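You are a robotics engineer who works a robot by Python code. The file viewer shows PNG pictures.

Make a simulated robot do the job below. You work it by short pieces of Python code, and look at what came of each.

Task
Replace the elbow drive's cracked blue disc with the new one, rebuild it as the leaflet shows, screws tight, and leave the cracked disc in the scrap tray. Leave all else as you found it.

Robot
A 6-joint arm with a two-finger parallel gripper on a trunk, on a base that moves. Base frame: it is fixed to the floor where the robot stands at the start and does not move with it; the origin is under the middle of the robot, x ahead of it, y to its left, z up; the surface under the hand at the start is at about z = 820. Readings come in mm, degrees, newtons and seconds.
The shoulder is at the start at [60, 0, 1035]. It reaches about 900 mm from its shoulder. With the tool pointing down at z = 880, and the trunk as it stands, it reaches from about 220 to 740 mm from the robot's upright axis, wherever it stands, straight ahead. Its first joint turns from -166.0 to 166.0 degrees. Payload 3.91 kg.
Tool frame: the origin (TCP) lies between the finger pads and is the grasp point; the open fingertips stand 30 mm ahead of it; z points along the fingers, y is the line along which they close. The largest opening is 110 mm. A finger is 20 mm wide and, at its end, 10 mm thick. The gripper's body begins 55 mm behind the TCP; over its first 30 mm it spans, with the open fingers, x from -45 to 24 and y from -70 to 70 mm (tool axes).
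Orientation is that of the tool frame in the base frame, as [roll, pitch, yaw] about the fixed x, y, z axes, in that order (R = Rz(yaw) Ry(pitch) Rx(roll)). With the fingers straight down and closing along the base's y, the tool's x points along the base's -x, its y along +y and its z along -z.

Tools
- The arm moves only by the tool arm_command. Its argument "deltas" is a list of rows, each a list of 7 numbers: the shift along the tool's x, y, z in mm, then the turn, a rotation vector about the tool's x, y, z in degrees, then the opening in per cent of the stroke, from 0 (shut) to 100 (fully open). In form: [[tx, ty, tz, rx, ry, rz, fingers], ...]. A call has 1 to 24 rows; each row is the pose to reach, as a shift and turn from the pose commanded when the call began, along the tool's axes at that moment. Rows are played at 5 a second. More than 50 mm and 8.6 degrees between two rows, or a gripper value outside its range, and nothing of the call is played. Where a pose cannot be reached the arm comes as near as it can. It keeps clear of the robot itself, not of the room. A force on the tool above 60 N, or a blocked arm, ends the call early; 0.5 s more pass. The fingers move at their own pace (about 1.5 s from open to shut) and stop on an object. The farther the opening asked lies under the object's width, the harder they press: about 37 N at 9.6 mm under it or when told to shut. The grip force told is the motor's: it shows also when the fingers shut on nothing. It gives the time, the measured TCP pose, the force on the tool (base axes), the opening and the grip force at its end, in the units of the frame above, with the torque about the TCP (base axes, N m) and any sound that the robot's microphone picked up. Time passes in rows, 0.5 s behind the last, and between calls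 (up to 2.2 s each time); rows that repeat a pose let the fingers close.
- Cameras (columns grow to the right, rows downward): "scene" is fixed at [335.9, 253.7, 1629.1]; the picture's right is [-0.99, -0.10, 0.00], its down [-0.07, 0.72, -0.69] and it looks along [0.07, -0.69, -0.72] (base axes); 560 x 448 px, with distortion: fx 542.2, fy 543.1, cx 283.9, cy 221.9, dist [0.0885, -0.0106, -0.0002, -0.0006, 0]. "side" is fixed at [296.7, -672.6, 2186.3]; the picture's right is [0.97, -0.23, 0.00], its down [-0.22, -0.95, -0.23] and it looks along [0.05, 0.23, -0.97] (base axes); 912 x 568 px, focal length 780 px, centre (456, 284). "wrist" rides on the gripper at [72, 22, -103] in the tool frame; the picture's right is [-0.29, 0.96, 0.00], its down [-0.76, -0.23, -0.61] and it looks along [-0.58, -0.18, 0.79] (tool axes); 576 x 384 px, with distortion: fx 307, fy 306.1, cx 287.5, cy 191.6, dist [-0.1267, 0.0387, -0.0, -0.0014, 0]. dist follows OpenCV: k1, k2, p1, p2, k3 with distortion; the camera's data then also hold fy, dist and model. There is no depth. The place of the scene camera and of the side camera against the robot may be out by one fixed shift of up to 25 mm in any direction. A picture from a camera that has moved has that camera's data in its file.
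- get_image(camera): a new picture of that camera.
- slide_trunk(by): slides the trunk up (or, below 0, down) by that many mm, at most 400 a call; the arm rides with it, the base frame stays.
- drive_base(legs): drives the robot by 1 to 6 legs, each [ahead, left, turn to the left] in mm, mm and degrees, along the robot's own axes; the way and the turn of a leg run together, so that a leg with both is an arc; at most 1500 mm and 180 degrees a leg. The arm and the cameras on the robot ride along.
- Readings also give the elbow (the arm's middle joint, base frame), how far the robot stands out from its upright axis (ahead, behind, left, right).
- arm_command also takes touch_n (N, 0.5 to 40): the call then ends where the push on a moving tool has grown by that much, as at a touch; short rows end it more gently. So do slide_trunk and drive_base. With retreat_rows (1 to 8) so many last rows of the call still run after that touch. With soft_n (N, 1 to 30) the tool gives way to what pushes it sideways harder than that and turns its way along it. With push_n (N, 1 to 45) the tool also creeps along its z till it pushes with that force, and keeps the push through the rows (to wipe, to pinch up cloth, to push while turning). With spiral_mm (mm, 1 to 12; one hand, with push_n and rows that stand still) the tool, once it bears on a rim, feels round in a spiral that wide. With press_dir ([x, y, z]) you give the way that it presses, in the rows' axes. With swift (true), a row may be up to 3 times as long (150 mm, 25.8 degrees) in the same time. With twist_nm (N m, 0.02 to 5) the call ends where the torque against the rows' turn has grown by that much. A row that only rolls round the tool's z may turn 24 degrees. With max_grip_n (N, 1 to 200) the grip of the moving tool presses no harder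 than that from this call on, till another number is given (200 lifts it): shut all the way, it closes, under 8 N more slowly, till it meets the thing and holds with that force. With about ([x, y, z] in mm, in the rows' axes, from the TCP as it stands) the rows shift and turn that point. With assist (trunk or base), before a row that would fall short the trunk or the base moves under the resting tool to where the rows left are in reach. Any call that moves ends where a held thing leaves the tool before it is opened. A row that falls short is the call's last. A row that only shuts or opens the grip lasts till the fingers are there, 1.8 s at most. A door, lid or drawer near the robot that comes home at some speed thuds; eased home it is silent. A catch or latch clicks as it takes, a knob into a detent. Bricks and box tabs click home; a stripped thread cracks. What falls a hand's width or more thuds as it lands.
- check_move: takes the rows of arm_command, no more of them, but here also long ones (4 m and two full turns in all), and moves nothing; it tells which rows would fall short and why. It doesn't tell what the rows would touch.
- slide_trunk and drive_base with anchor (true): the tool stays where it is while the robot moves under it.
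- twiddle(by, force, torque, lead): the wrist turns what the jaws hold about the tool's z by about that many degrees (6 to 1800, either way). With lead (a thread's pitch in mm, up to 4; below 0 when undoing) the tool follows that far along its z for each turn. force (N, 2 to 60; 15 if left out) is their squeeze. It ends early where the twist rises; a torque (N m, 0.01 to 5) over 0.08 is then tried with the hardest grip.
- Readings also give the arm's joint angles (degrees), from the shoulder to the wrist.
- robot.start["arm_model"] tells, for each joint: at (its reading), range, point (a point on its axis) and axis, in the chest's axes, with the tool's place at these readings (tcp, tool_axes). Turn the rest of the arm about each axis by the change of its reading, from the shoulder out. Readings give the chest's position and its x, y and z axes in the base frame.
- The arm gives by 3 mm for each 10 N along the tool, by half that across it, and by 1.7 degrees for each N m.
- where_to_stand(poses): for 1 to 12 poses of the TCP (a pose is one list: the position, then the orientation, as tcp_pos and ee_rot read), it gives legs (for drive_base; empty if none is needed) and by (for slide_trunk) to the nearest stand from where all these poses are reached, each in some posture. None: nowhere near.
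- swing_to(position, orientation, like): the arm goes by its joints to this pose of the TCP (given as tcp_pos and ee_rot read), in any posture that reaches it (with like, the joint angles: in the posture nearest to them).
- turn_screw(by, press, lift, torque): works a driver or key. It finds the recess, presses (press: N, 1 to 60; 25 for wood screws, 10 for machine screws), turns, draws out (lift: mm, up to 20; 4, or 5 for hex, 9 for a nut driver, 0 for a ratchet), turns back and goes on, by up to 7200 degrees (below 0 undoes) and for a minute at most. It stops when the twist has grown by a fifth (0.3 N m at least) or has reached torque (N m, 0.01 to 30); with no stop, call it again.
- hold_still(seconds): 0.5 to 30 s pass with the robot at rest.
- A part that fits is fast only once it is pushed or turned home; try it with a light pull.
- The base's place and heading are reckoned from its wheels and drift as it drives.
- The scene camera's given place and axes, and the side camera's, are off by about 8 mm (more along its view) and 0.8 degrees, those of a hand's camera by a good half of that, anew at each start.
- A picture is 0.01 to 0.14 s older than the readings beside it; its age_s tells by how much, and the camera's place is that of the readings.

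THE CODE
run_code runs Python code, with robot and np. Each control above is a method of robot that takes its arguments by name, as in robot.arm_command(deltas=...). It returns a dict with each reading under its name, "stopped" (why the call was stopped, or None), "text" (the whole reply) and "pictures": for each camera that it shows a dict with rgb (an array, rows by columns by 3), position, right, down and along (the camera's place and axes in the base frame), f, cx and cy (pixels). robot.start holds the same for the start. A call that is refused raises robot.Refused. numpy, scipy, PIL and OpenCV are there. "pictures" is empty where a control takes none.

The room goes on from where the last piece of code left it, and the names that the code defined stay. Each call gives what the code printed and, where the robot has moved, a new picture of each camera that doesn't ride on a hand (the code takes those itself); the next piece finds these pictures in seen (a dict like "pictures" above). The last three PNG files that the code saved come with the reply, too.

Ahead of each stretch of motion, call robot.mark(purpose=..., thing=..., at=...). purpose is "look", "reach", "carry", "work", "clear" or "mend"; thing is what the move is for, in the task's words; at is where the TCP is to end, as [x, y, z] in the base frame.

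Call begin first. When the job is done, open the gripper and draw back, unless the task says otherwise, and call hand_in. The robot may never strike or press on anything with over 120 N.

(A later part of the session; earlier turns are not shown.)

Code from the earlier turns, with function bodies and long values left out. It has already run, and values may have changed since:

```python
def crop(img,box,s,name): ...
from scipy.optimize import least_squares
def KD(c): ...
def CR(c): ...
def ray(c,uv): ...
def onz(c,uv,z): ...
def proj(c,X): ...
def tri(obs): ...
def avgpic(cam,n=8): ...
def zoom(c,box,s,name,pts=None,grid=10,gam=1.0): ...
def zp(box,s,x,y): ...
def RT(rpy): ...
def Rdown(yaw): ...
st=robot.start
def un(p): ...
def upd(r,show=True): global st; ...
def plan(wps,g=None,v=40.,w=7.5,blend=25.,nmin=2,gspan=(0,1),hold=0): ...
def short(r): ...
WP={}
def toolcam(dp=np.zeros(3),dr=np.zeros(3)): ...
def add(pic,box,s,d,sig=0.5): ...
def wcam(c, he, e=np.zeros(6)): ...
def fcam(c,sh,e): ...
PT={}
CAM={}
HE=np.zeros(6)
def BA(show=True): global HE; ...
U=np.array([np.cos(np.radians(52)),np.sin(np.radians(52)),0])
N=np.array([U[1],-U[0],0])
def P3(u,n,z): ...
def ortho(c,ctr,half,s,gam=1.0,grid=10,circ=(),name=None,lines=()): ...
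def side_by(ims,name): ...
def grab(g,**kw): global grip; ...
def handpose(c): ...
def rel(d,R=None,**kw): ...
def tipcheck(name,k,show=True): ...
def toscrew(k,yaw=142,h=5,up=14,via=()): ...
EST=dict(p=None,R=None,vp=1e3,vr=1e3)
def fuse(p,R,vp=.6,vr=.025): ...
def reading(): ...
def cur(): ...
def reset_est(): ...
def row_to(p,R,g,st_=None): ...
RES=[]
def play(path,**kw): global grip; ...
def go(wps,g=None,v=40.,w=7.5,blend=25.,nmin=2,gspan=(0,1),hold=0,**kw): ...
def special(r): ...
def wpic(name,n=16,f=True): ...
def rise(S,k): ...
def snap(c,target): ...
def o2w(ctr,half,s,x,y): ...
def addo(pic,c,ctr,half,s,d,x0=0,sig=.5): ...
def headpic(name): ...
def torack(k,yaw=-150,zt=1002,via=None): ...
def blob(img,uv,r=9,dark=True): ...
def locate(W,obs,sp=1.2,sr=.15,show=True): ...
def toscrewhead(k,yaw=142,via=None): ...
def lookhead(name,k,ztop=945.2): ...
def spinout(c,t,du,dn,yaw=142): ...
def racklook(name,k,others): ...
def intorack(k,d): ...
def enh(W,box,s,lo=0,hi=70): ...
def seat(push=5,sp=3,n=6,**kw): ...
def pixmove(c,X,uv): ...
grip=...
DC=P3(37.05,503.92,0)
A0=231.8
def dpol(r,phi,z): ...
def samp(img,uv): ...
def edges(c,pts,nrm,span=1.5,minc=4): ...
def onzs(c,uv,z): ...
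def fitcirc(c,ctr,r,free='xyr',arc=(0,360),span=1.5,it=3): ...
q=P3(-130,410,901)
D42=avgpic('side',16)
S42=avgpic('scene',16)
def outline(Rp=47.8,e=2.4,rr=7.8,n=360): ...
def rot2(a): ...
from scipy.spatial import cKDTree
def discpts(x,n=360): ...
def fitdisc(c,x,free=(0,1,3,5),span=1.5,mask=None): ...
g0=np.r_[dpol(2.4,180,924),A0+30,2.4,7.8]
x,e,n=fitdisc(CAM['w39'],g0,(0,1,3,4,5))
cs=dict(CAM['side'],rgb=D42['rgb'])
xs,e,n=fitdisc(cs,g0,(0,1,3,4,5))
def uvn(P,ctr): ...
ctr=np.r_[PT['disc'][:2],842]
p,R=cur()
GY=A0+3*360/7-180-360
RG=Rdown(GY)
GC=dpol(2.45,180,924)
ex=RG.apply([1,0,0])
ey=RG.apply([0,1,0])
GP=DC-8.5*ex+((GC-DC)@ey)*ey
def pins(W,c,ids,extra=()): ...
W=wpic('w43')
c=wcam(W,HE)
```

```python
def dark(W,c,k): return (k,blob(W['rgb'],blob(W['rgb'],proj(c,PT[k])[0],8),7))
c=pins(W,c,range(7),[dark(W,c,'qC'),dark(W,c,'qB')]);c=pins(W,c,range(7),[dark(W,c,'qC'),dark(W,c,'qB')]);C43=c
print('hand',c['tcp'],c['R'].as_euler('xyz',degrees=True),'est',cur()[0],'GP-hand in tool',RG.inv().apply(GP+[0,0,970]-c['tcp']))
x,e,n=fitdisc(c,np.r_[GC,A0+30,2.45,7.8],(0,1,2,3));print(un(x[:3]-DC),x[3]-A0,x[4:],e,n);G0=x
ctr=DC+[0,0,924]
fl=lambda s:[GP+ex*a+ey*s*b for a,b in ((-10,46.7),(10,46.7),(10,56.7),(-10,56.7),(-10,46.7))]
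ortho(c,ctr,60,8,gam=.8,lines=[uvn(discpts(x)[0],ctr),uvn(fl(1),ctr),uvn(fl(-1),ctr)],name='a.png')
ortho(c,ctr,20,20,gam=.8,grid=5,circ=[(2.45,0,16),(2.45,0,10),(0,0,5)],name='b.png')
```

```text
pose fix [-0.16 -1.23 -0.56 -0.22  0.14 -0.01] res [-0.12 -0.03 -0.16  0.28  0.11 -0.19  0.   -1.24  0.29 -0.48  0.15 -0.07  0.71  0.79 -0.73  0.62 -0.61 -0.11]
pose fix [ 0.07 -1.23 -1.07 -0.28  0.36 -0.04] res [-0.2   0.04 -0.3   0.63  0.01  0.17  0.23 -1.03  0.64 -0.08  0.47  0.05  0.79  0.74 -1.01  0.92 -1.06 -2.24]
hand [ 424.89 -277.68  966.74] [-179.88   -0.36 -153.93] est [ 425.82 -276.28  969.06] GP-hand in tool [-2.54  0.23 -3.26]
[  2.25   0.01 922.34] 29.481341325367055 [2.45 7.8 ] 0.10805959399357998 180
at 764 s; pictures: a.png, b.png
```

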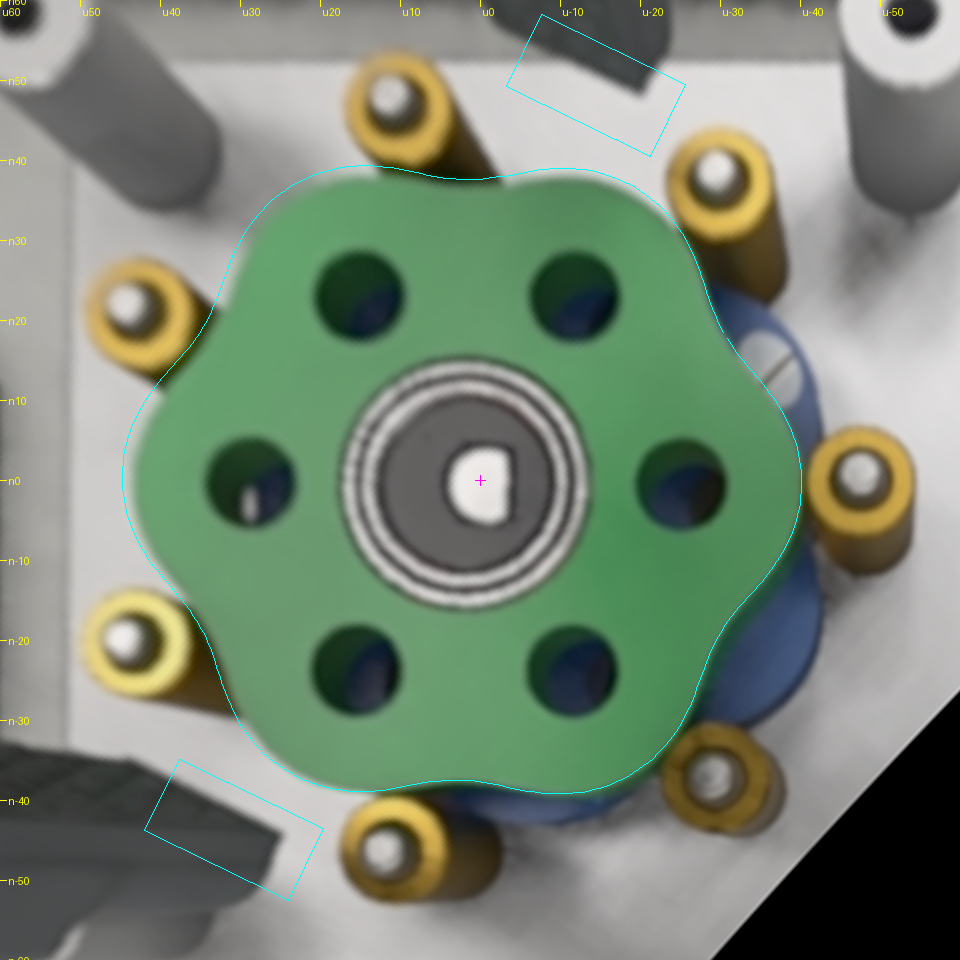

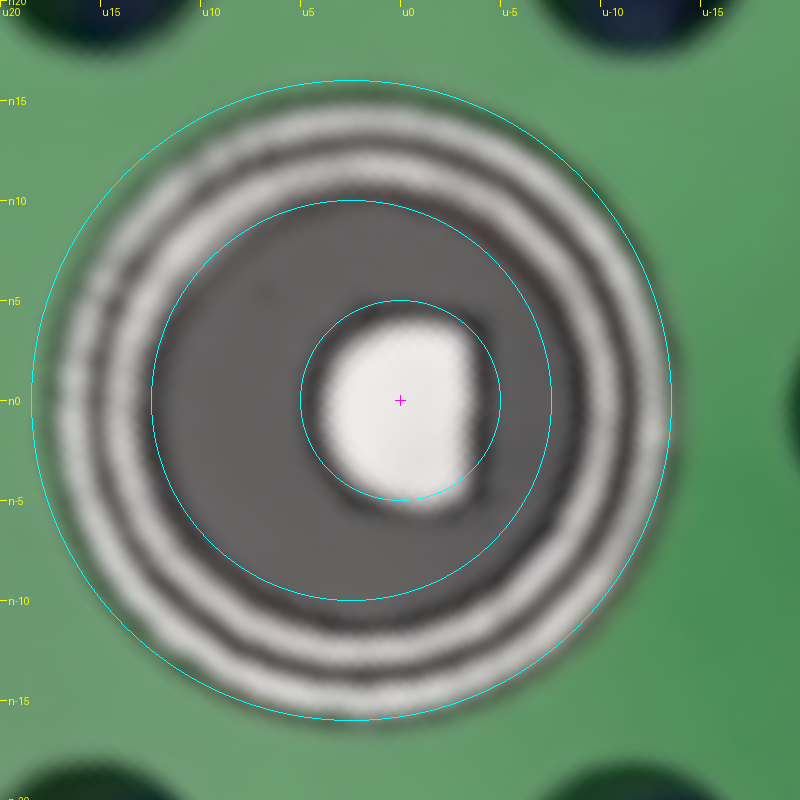

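```python
def locate(W,obs,sp=1.2,sr=.12,show=True):
    X=np.array([PT[k] if isinstance(k,str) else k for k,_ in obs]);uv=np.array([u for _,u in obs])
    f=lambda e:np.r_[(proj(wcam(W,HE,e),X)-uv).ravel()/.5,e[:3]/sp,e[3:]/sr]
    s=least_squares(f,np.zeros(6),loss='soft_l1',f_scale=1.5);c=wcam(W,HE,s.x)
    if show: print('pose fix',s.x,'res',(proj(c,X)-uv).ravel())
    return c
def play(path,**kw):
    global grip
    for i in range(0,len(path),24):
        seg=path[i:i+24]
        rows=[[float(x) for x in row_to(p,R,gg)] for p,R,gg in seg]
        r=upd(robot.arm_command(deltas=rows,**kw),False)
        grip=rows[-1][6]; short(r);p,R=reading()
        if r['stopped'] and "row's line" in r['stopped'] and not any(k in kw for k in ('push_n','soft_n')):
            L=np.array([EST['p']]+[s[0] for s in seg]);t=np.linspace(0,len(seg),400);Q=np.array([np.interp(t,np.arange(len(L)),L[:,k]) for k in range(3)]).T
            j=np.linalg.norm(Q-p,axis=1).argmin();EST.update(p=Q[j],R=seg[min(int(t[j]),len(seg)-1)][1],vp=EST['vp']+.1)
        elif r['stopped'] or any(k in kw for k in ('push_n','soft_n','spiral_mm')) or 'short' in r['text']: reset_est()
        else:
            d=np.linalg.norm(seg[-1][0]-EST['p'])
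            EST.update(p=np.array(seg[-1][0]),R=seg[-1][1],vp=EST['vp']+.02+(d*.001)**2,vr=EST['vr']+.0005)
            RES.append(p-EST['p']);print('   reading-aim',p-EST['p'],(R*EST['R'].inv()).as_rotvec(degrees=True))
            if np.linalg.norm(r['force'])<4: fuse(p,R,1.4,.06)
        if r['stopped']: break
    return r
def reset_est(): EST.update(p=None);fuse(*reading(),.5,.015)
def wpic(name,n=16,f=False):
    c=avgpic('wrist',n); p,R=reading(); c['tcp']=p;c['R']=R;c['gap']=st['finger_gap'];WP[name]=c;c['est']=cur(); return c
EST.update(p=np.array([425.3,-277.0,968.6]),vp=.6,vr=.02)
go([(GP+[0,0,964],RG),(GP+[0,0,959.5],RG)],v=4,blend=1)
W=wpic('w44');c=wcam(W,HE)
c=pins(W,c,[0,1,2,3,5,6],[dark(W,c,'qC')]);c=pins(W,c,[0,1,2,3,5,6],[dark(W,c,'qC')])
print('hand',c['tcp'],c['R'].as_euler('xyz',degrees=True),'GP-hand in tool',RG.inv().apply(GP+[0,0,959.5]-c['tcp']))
x,e,n=fitdisc(c,np.r_[GC,A0+30,2.45,7.8],(0,1,2,3));print(un(x[:3]-DC),x[3]-A0,x[4:],e,n,'disc in tool',c['R'].inv().apply(x[:3]-c['tcp']))
zoom(W,(130,0,470,260),4,'a.png',grid=20,gam=.8,pts=proj(c,[PT['P%d'%i] for i in range(7)]+[PT[k] for k in ('qA','qB','qC','qD')]))
```

```text
t 764.8 tcp [428.0, -275.1, 958.2] [-179.9, 0.0, -153.9] F [0.0, 0.2, -0.1] M [0.01, -0.01, -0.01] gap 93.5 0.0 J [-2.3, 24.8, 0.0, 99.4, 0.0, 55.6, -60.8] stopped: None
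   > joints allow a turn about the tool's z of: [230.0, -110.0]
   reading-aim [ 0.93  1.26 -1.3 ] [-0.09 -0.04  0.01]
pose fix [-0.86 -1.54  0.28 -0.09  0.06 -0.05] res [-0.12 -0.29 -0.13  0.11  0.12 -0.42 -0.1  -1.03 -0.   -0.03  0.89  0.76 -0.9   0.45]
pose fix [-0.86 -1.54  0.28 -0.09  0.06 -0.05] res [-0.11 -0.34 -0.13  0.11  0.13 -0.39 -0.05 -1.15 -0.01 -0.01  0.8   0.81 -0.9   0.45]
hand [ 427.06 -276.32  958.84] [-179.92    0.05 -153.93] GP-hand in tool [ 0.01 -0.04 -0.66]
[  2.29  -0.12 923.17] 29.575623471449603 [2.45 7.8 ] 0.09966113443673225 180 disc in tool [ 6.53  0.06 35.67]
at 765 s; pictures: scene, side, a.png
```

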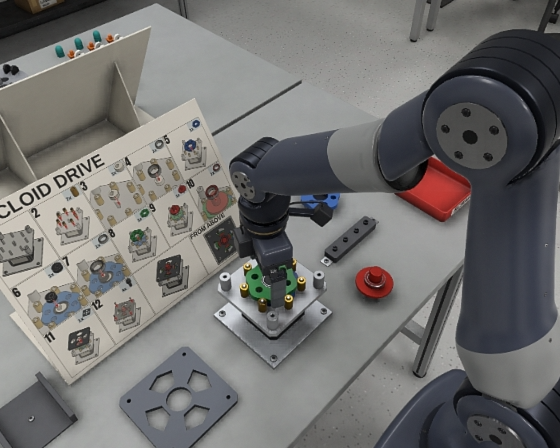

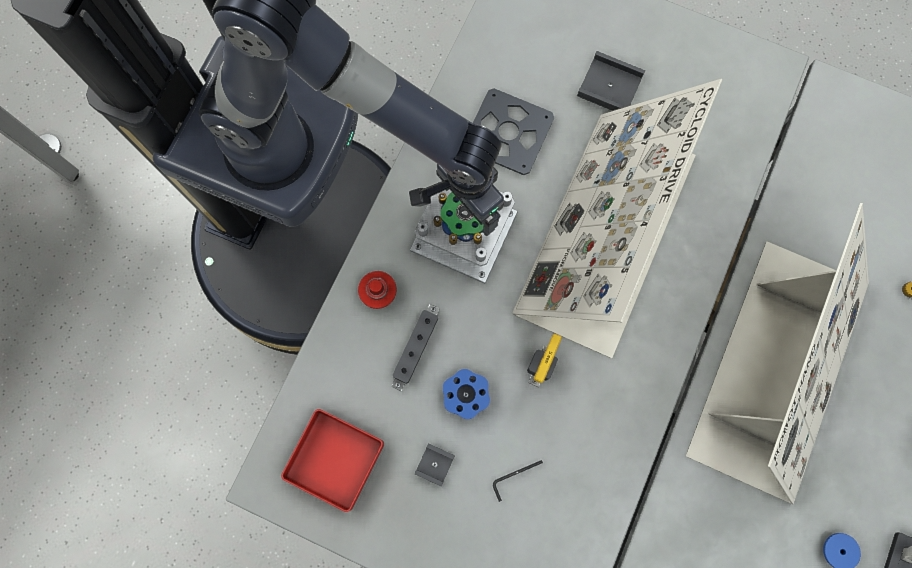

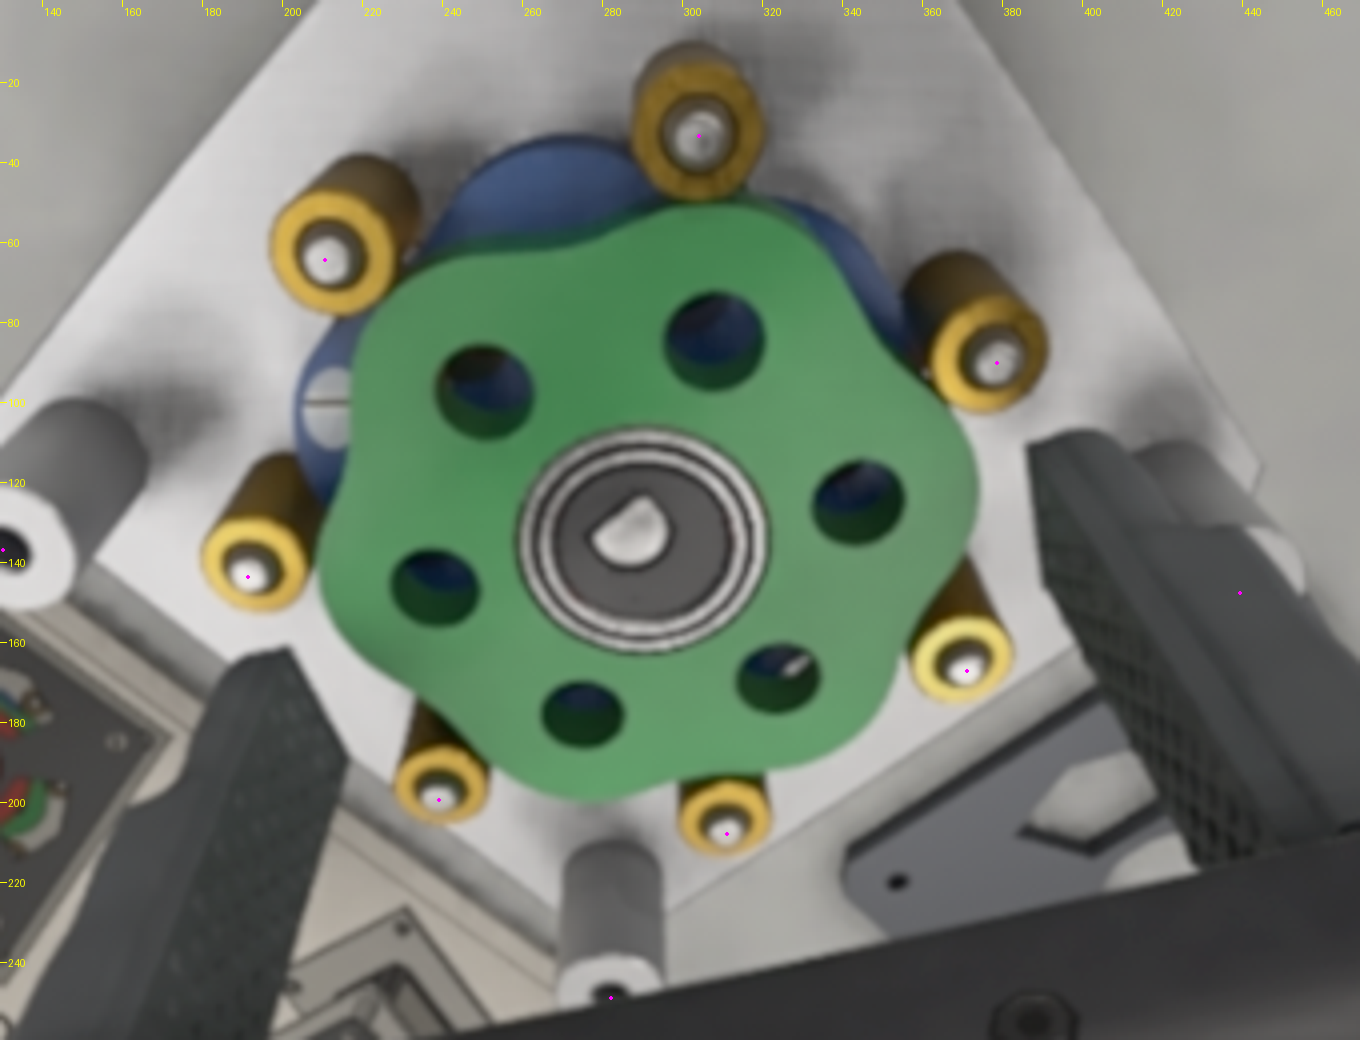

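```python
r=rel([0,0,-11.6],v=4,touch_n=3)
if not r['stopped']:
    grab(60)
    W=wpic('w45');GREEN0=cur()
    robot.mark(purpose='carry',thing='green disc to the bench',at=[float(x) for x in P3(-250,410,856)])
    r=rel([0,0,18],v=3,touch_n=12)
    W=wpic('w46')
    side_by([zoom(WP[k],(170,20,430,240),3.5,'a.png',grid=20,gam=.8) for k in ('w45','w46')],'a.png')
    S46=avgpic('scene');zoom(S46,(210,225,335,345),7,'b.png',gam=.7)
```

```text
t 766.2 tcp [427.0, -273.3, 947.9] [-179.9, 0.0, -153.9] F [0.5, -0.1, -0.1] M [-0.01, 0.03, 0.0] gap 93.5 0.1 J [-2.4, 25.9, 0.0, 100.2, 0.0, 53.6, -60.7] stopped: None
   > joints allow a turn about the tool's z of: [230.0, -110.0]
   reading-aim [-0.36  2.67  0.4 ] [-0.07 -0.03  0.01]
t 766.8 tcp [427.8, -273.9, 947.5] [-179.9, 0.0, -153.9] F [-1.0, -0.4, 0.6] M [-0.01, -0.07, -0.01] gap 83.8 37.4 J [-2.5, 26.0, 0.0, 100.1, 0.0, 53.6, -60.6] stopped: None
   > mean force: [-0.05, 0.28, 0.13]
   > joints allow a turn about the tool's z of: [230.0, -110.0]
t 768.8 tcp [428.5, -275.7, 966.2] [-179.9, 0.0, -153.9] F [1.0, 0.4, -1.6] M [0.04, -0.05, 0.03] gap 83.8 37.1 J [-2.4, 24.1, 0.0, 98.8, 0.0, 56.9, -60.7] stopped: None
   > joints allow a turn about the tool's z of: [230.0, -110.0]
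   reading-aim [ 1.23 -0.38  0.6 ] [-0.05 -0.03  0.01]
at 769 s; pictures: scene, side, a.png, b.png
```

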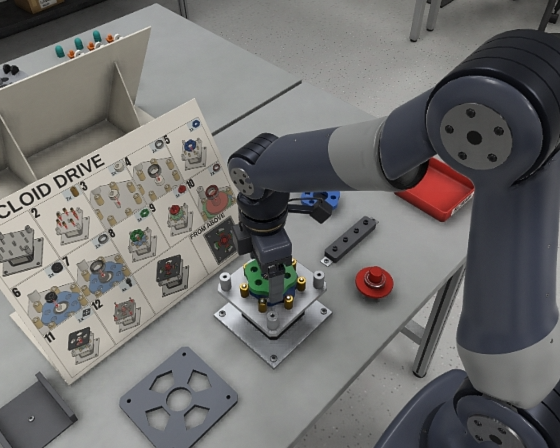

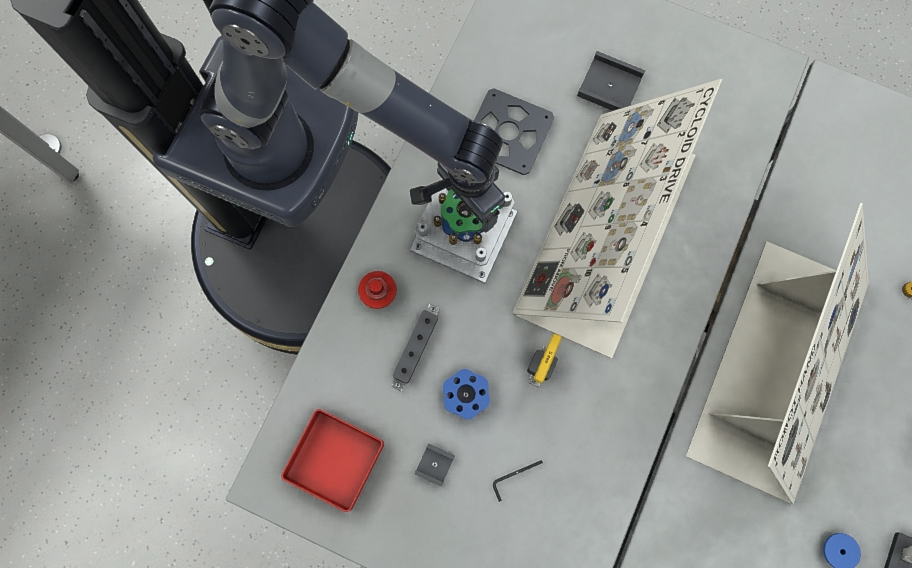

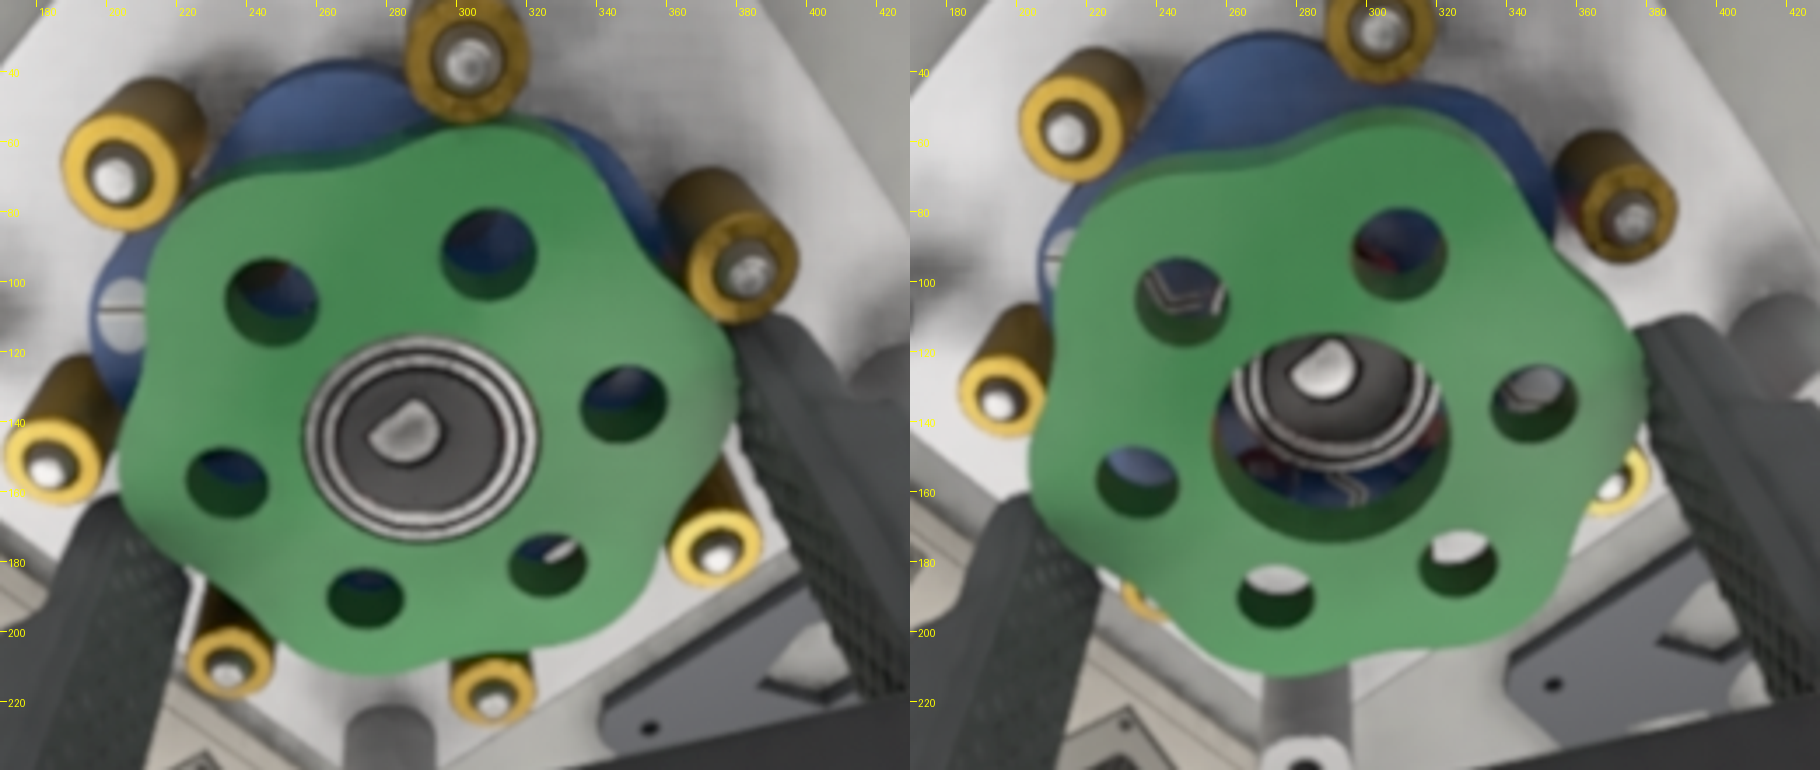

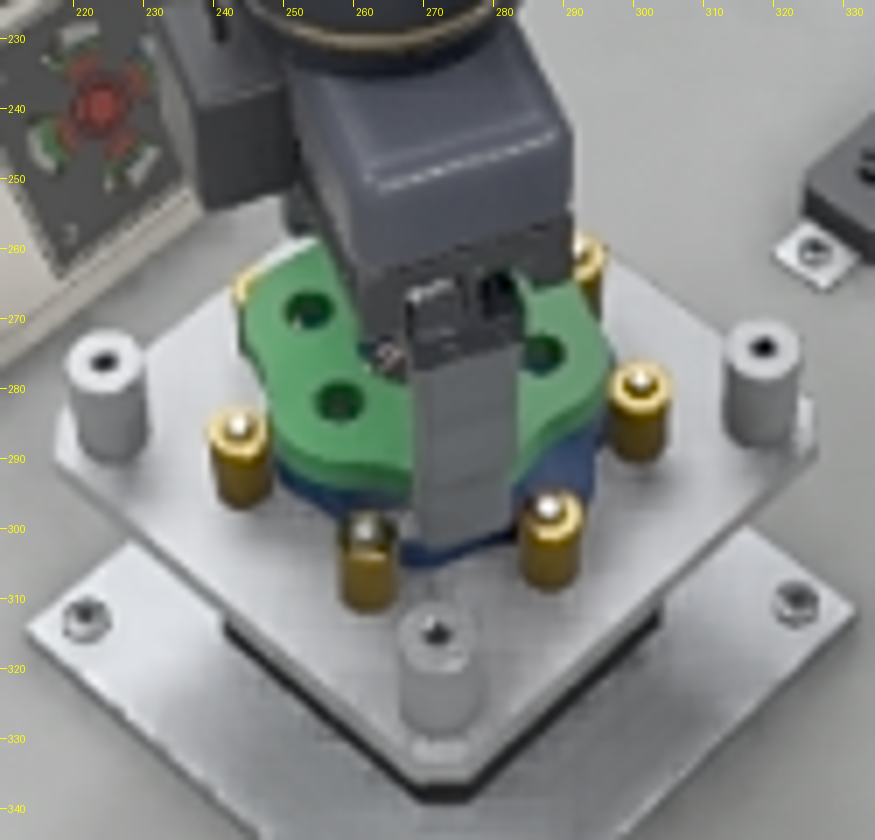

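```python
p,R=cur();q=P3(-245,410,866)
go([(np.r_[p[:2],990],None),(P3(-100,440,990),None),(q+[0,0,75],None),(q,None)],v=32,blend=15)
r=go([(np.r_[q[:2],848],None)],v=3,touch_n=3)
W=wpic('w47');zoom(W,(100,0,476,280),3,'a.png',grid=20,gam=.7)
D47=avgpic('side',16);S47=avgpic('scene',16)
side_by([ortho(dict(CAM[k],rgb=I['rgb']),DC+[0,0,913.5],60,7,gam=.8) for k,I in (('side',D47),('scene',S47))],'b.png')
```

```text
t 772.3 tcp [172.4, -445.4, 866.5] [-180.0, -0.2, -153.8] F [-0.8, 0.3, -0.8] M [0.0, 0.0, 0.02] gap 83.8 37.0 J [43.7, 36.9, 0.0, 101.6, -0.1, 41.5, -106.8] stopped: None
   > joints allow a turn about the tool's z of: [280.0, -60.0]
   reading-aim [0.15 0.08 0.5 ] [-0.04  0.2   0.11]
t 774.5 tcp [173.2, -446.7, 852.7] [179.9, -0.2, -153.8] F [-0.4, -0.2, -0.9] M [-0.02, 0.04, -0.01] gap 83.8 36.7 J [43.6, 39.1, 0.0, 101.6, -0.1, 39.3, -106.7] stopped: stopped in row 9: the force on the tool changed by as much as was asked; the commanded pose now lies on the row's line, as far along as the tool got
   > joints allow a turn about the tool's z of: [280.0, -60.0]
   > stopped in row 9: the force on the tool changed by as much as was asked; the commanded pose now lies on the row's line, as far along as the tool got
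at 774 s; pictures: scene, side, a.png, b.png
```

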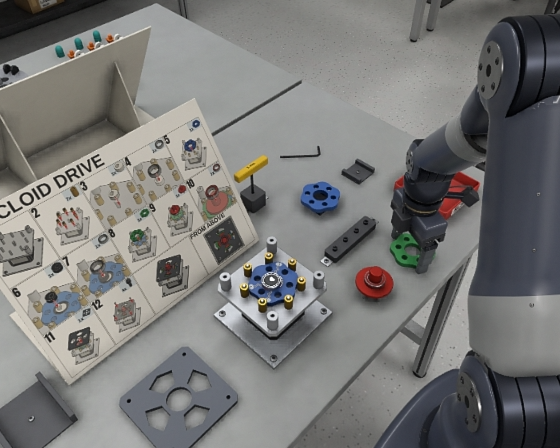

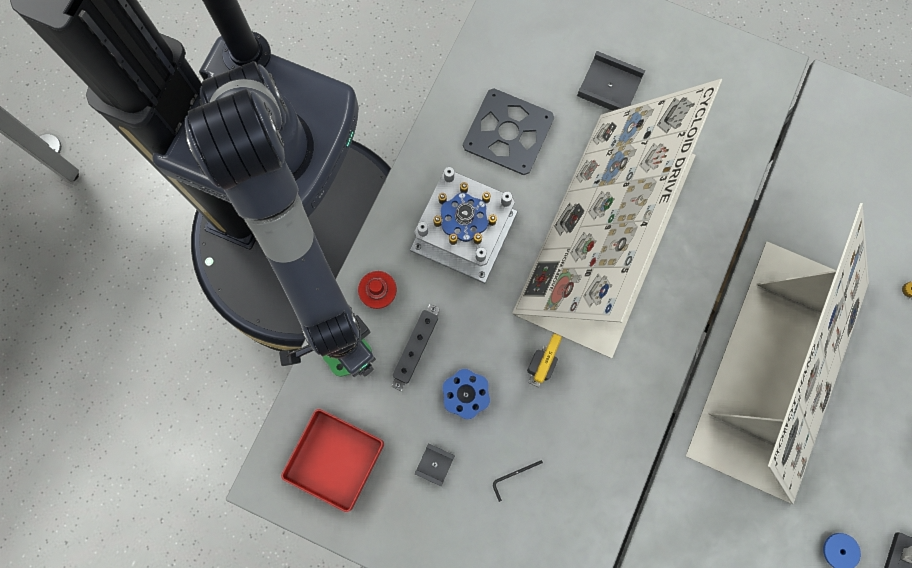

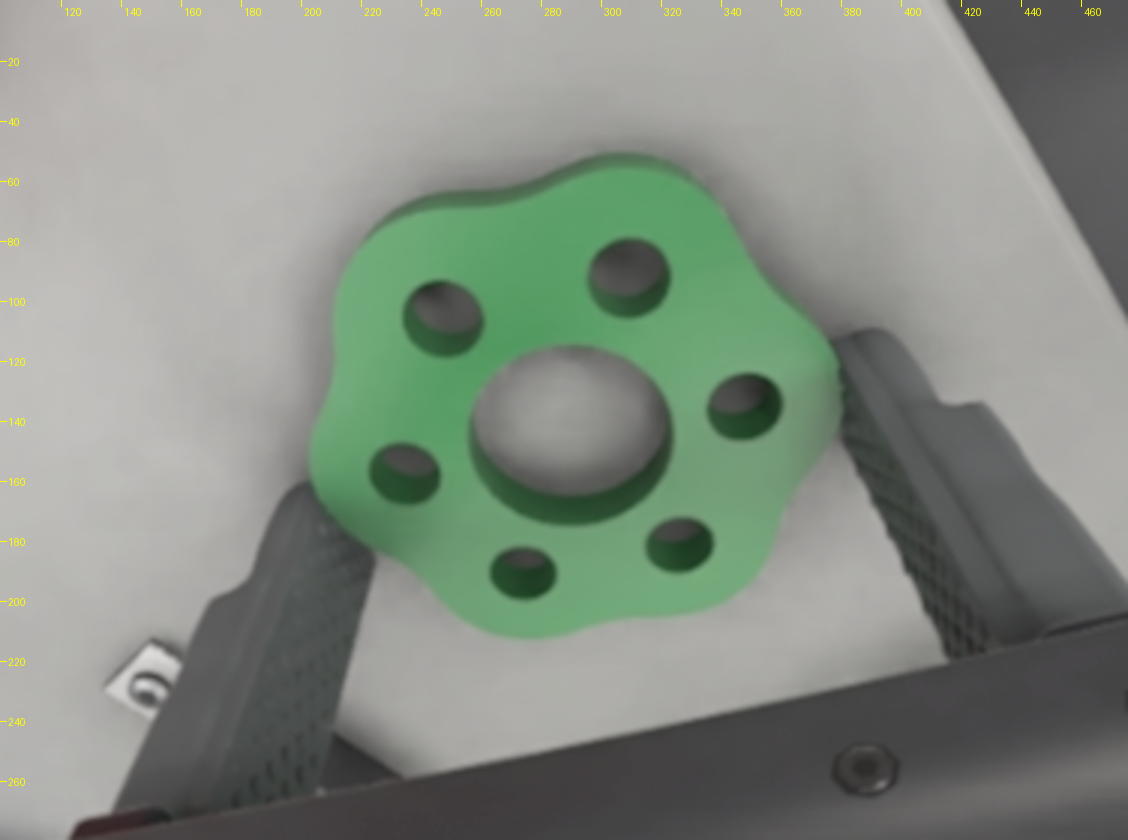

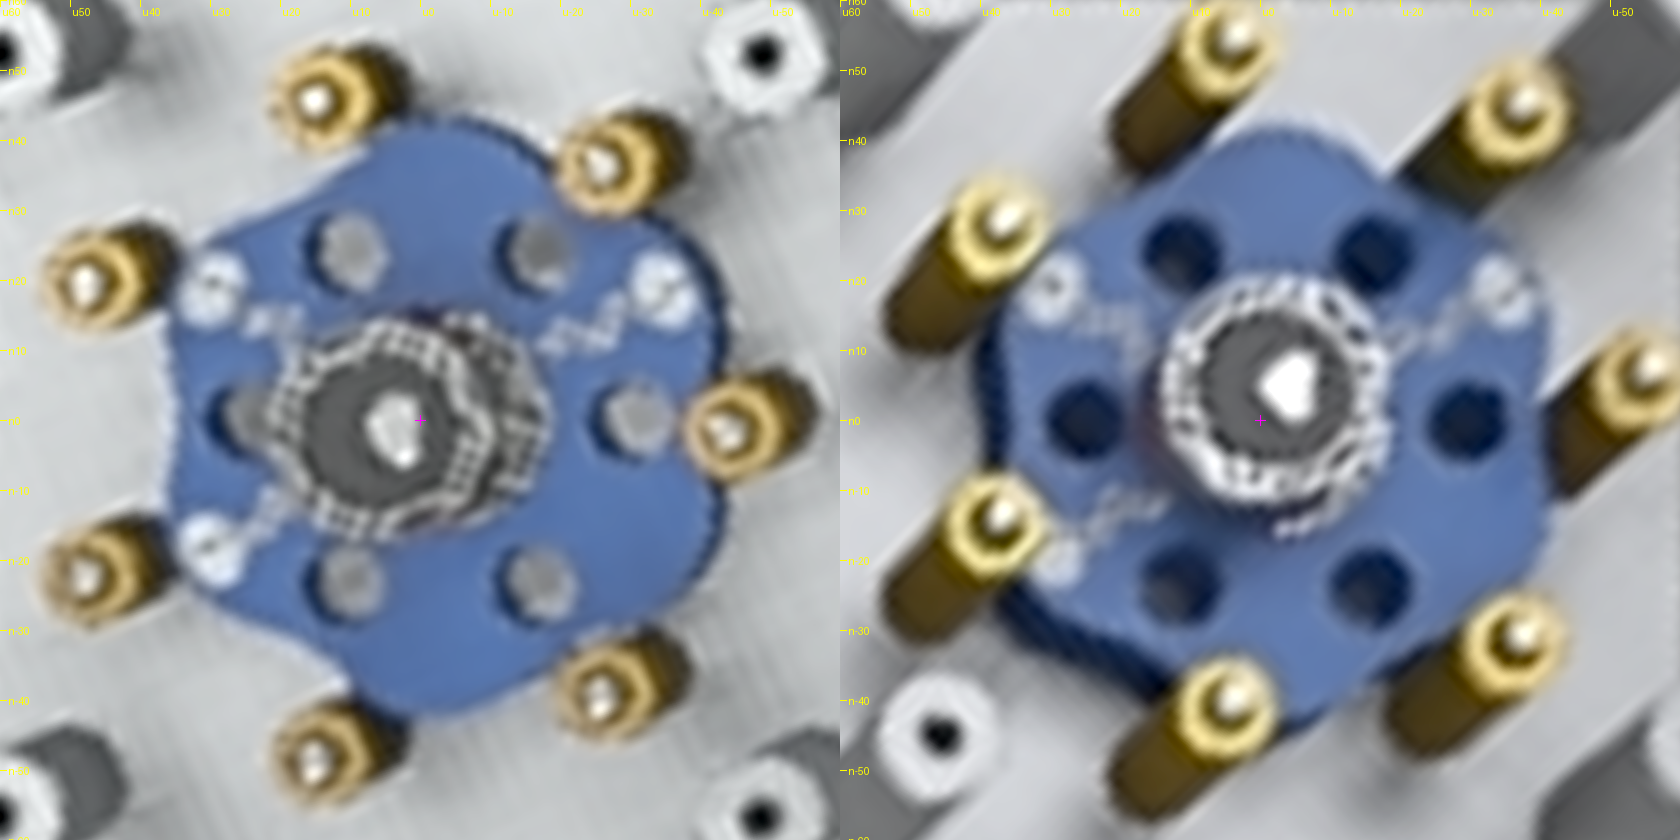

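```python
GREEN1=cur();C47=wcam(WP['w47'],HE)
p,R=cur();robot.mark(purpose='clear',thing='green disc',at=[float(p[0]),float(p[1]),900]);grab(86)
RB=Rdown(A0-360);B2=dpol(2.45,180,0)
robot.mark(purpose='reach',thing='upper disc bearing',at=[float(B2[0]),float(B2[1]),947])
go([(p+[0,0,45],None),(P3(-120,450,990),Rdown(-145)),(B2+[0,0,995],RB),(B2+[0,0,966],None)],g=42,gspan=(.25,1),v=38,blend=15,hold=1)
W=wpic('w48');c=wcam(W,HE)
zoom(W,(130,0,470,260),4,'a.png',grid=20,gam=.8,pts=proj(c,[PT['P%d'%i] for i in range(7)]+[PT[k] for k in ('qA','qB','qC','qD')]))
```

```text
t 775.0 tcp [171.4, -444.6, 851.8] [179.9, -0.2, -153.8] F [-0.5, 0.0, 0.1] M [-0.01, 0.03, 0.01] gap 94.7 0.1 J [43.7, 39.2, 0.0, 101.7, -0.1, 39.2, -106.8] stopped: None
   > mean force: [0.24, -0.32, -0.1]
   > joints allow a turn about the tool's z of: [280.0, -60.0]
t 778.1 tcp [421.8, -277.8, 964.1] [179.8, 0.3, -128.1] F [0.4, 0.0, -0.3] M [0.0, -0.02, 0.02] gap 46.1 0.0 J [-1.4, 24.0, 0.0, 99.4, 0.4, 56.7, -87.7] stopped: None
   > joints allow a turn about the tool's z of: [260.0, -80.0]
   reading-aim [ 0.38  1.32 -1.9 ] [ 0.36 -0.03  0.1 ]
at 778 s; pictures: scene, side, a.png
```

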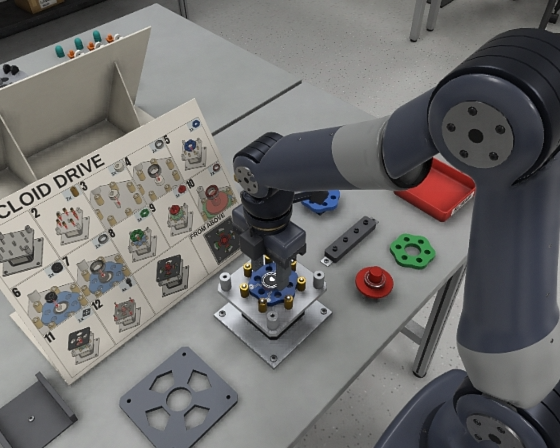

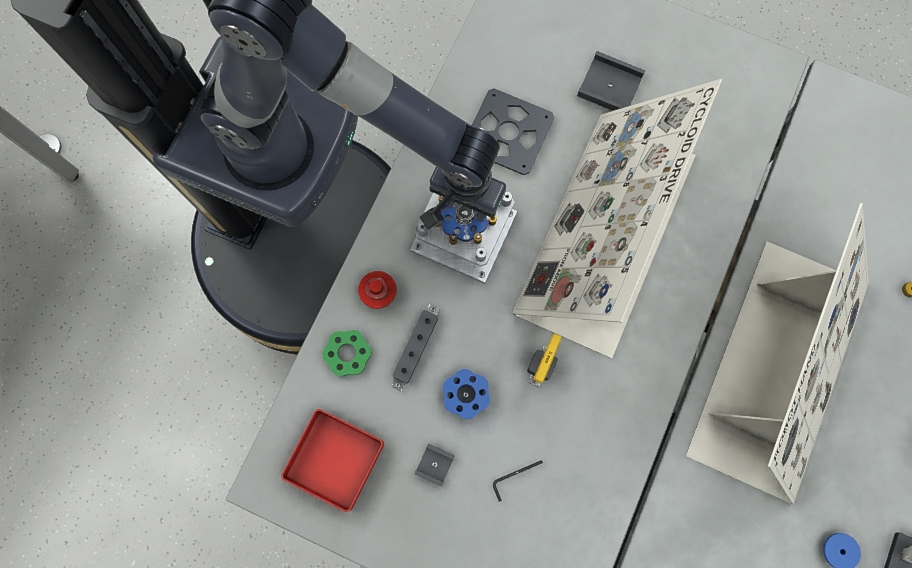

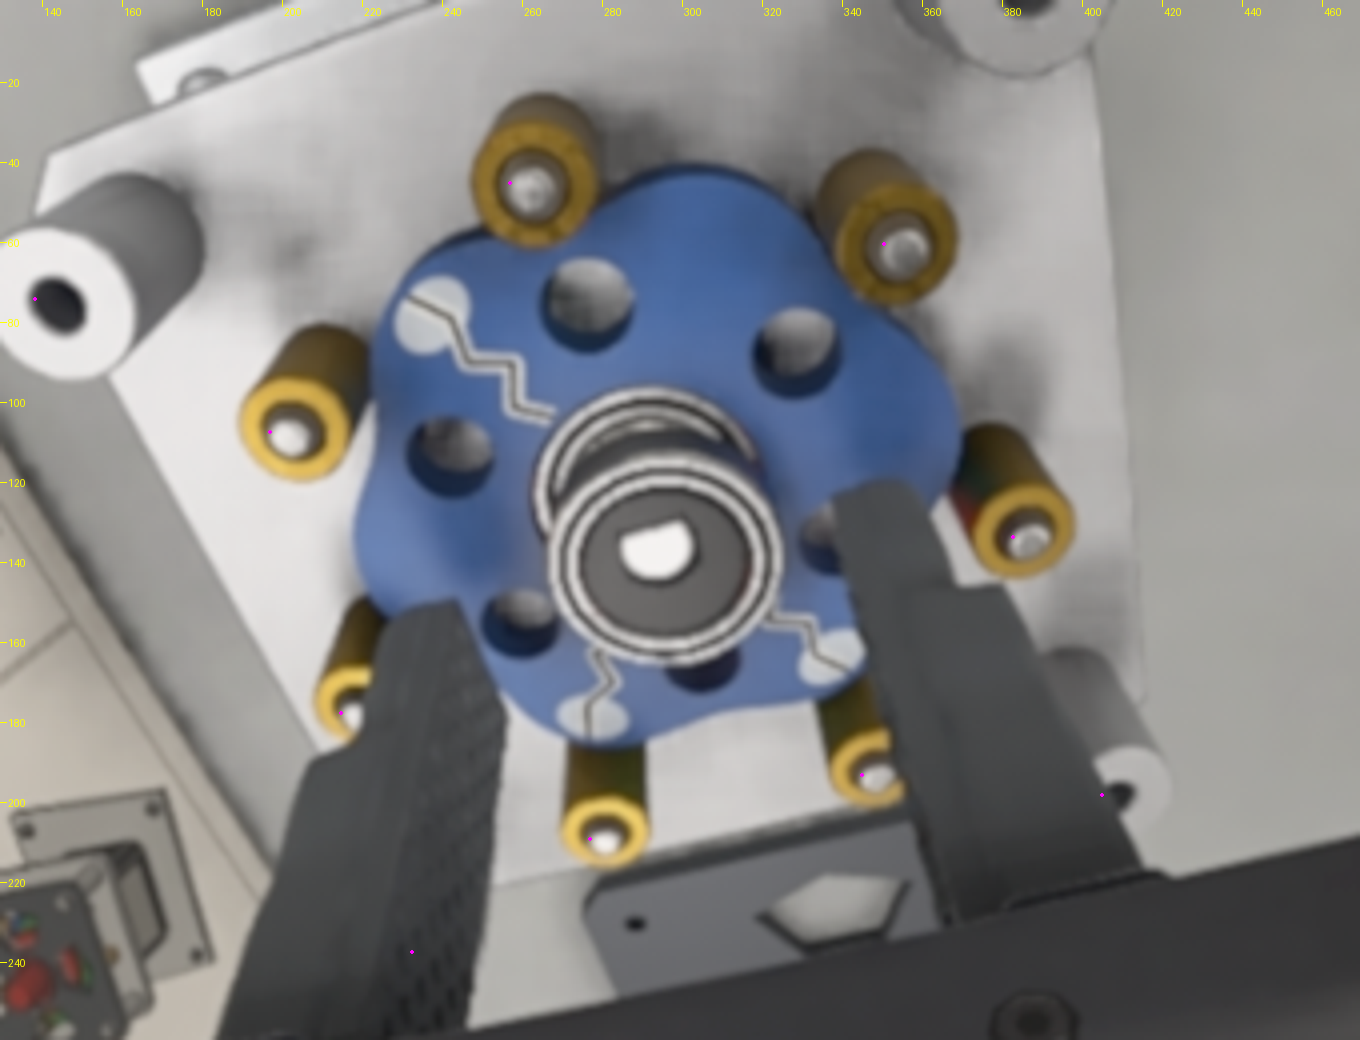

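```python
def loc2(W,ids,darks=('qC',),init=None):
    c=wcam(W,HE)
    if init is None:
        k=darks[0];uv=blob(W['rgb'],blob(W['rgb'],proj(c,PT[k])[0],12),10);c=locate(W,[(k,uv)],show=False)
    else: c=locate(W,init,show=False)
    for _ in range(2):
        ob=[(k,blob(W['rgb'],blob(W['rgb'],proj(c,PT[k])[0],10),10)) for k in darks]
        c=pins(W,c,ids,ob)
    print('hand',c['tcp'],c['R'].as_euler('xyz',degrees=True),'reading',W['tcp'],'camread',handpose(W)[0],'est',W['est'][0]);return c
c=loc2(W,[0,1,3,5,6]);C48=c
x,e,n=fitdisc(c,np.r_[dpol(2.45,0,913.2),A0,2.45,7.8],(0,1,2,3));print('blue',un(x[:3]-DC),x[3]-A0,x[4:],e,n);B0=x
for nm,r in (('bearing od',15.7),('cam',11)):
    y,e,n=fitcirc(c,B2+[0,0,923.2],r,'xyr',span=.9);print(nm,un(y[:3]-DC),y[3],e,n,c['R'].inv().apply(y[:3]-c['tcp']))
ortho(c,DC+[0,0,923.2],20,20,gam=.8,grid=5,circ=[(2.45,0,15.7),(2.45,0,10.9),(0,0,5)],name='b.png')
ortho(c,DC+[0,0,x[2]],50,9,gam=.8,lines=[uvn(discpts(x)[0],DC)],circ=[(-2.45,0,16)],name='a.png')
```

```text
pose fix [ 0.76 -2.15  0.04 -0.04  0.04 -0.11] res [ 0.32  0.18 -0.08 -0.27  0.1  -0.62 -0.16 -0.04  0.2   0.85 -0.76 -0.14]
pose fix [ 0.77 -2.16  0.03 -0.04  0.03 -0.1 ] res [ 0.34  0.18 -0.07 -0.27  0.1  -0.61 -0.14 -0.03  0.16  0.85 -0.76 -0.14]
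hand [ 422.49 -279.4   964.13] [ 179.81    0.28 -128.25] reading [ 421.8 -277.8  964.1] camread [ 421.65 -276.69  964.09] est [ 421.53 -278.75  965.47]
blue [ -2.61  -0.15 913.37] -0.024832721347081588 [2.45 7.8 ] 0.15959596502578027 160
bearing od [  2.97  -0.47 923.2 ] 15.525268233243445 0.09283843601257136 72 [ 0.14  1.36 40.93]
cam [  2.89  -0.51 923.2 ] 11.488660739055856 0.048311221374105706 72 [ 0.22  1.4  40.93]
at 778 s; pictures: b.png, a.png
```

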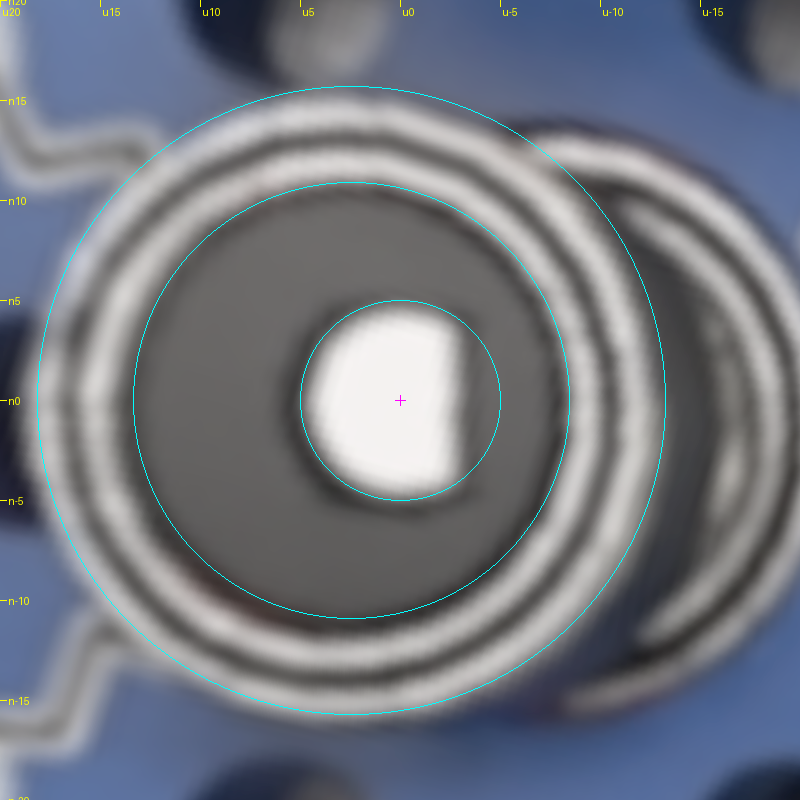

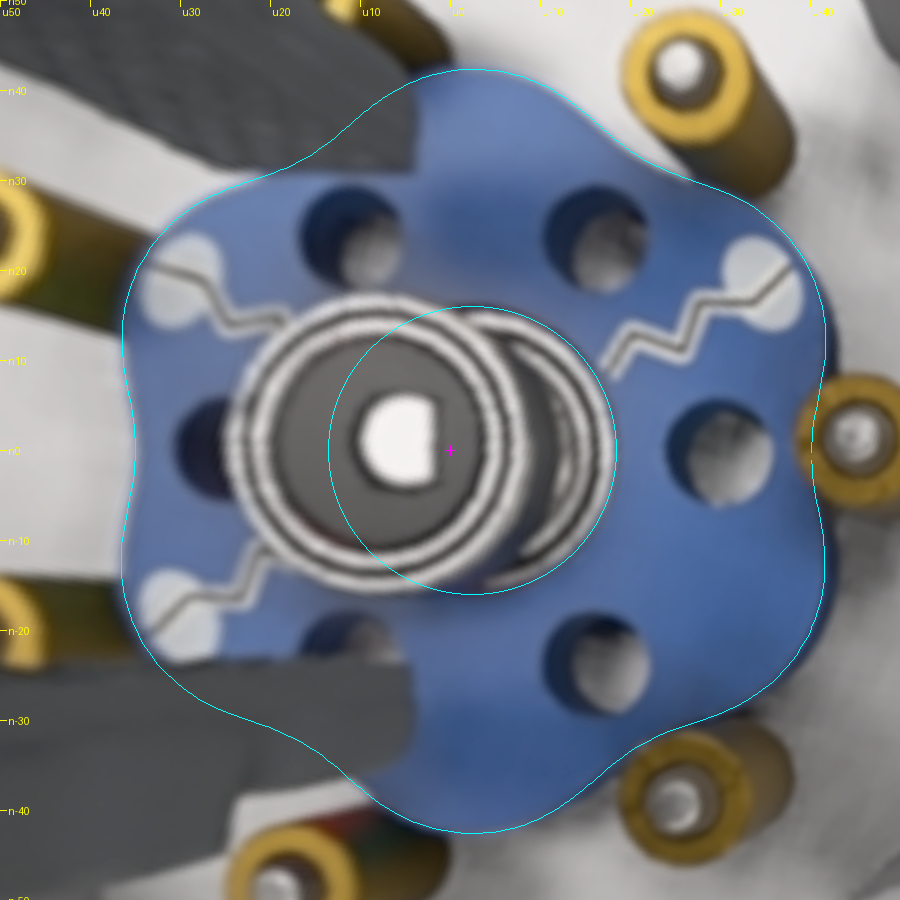

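```python
p,R=cur();q=p+R.apply([0.1,1.0,0])
r=go([(q-[0,0,6],RB),(q-[0,0,17.6],None)],g=38,v=5,blend=2,touch_n=3)
if not r['stopped']:
    grab(10)
    W=wpic('w49');BEAR0=cur()
    robot.mark(purpose='carry',thing='upper disc bearing to the bench',at=[float(x) for x in P3(-125,585,854)])
    r=rel([0,0,17],v=3,touch_n=12)
    W=wpic('w50')
    side_by([zoom(WP[k],(220,70,380,210),5.5,'a.png',grid=20,gam=.8) for k in ('w49','w50')],'a.png')
```

```text
t 779.6 tcp [419.7, -277.7, 945.9] [179.8, 0.2, -128.1] F [0.6, 0.4, 0.0] M [0.01, -0.02, 0.01] gap 42.4 0.1 J [-1.2, 25.7, 0.0, 100.7, 0.3, 53.7, -87.9] stopped: None
   > joints allow a turn about the tool's z of: [260.0, -80.0]
   reading-aim [-0.98  0.51 -1.97] [0.28 0.03 0.1 ]
t 780.4 tcp [420.9, -278.1, 947.2] [179.8, 0.2, -128.1] F [-0.2, -0.6, 2.0] M [0.0, 0.0, 0.04] gap 30.6 37.3 J [-1.2, 25.7, 0.0, 100.6, 0.3, 53.8, -87.8] stopped: None
   > mean force: [0.18, -0.06, 0.17]
   > joints allow a turn about the tool's z of: [260.0, -80.0]
t 782.5 tcp [420.4, -277.7, 963.2] [179.8, 0.2, -128.1] F [-0.5, 0.3, 0.4] M [0.04, -0.02, 0.0] gap 30.6 36.8 J [-1.3, 24.1, 0.0, 99.5, 0.3, 56.6, -87.7] stopped: None
   > joints allow a turn about the tool's z of: [260.0, -80.0]
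   reading-aim [-0.06  0.4  -1.22] [0.24 0.03 0.09]
at 782 s; pictures: scene, side, a.png
```

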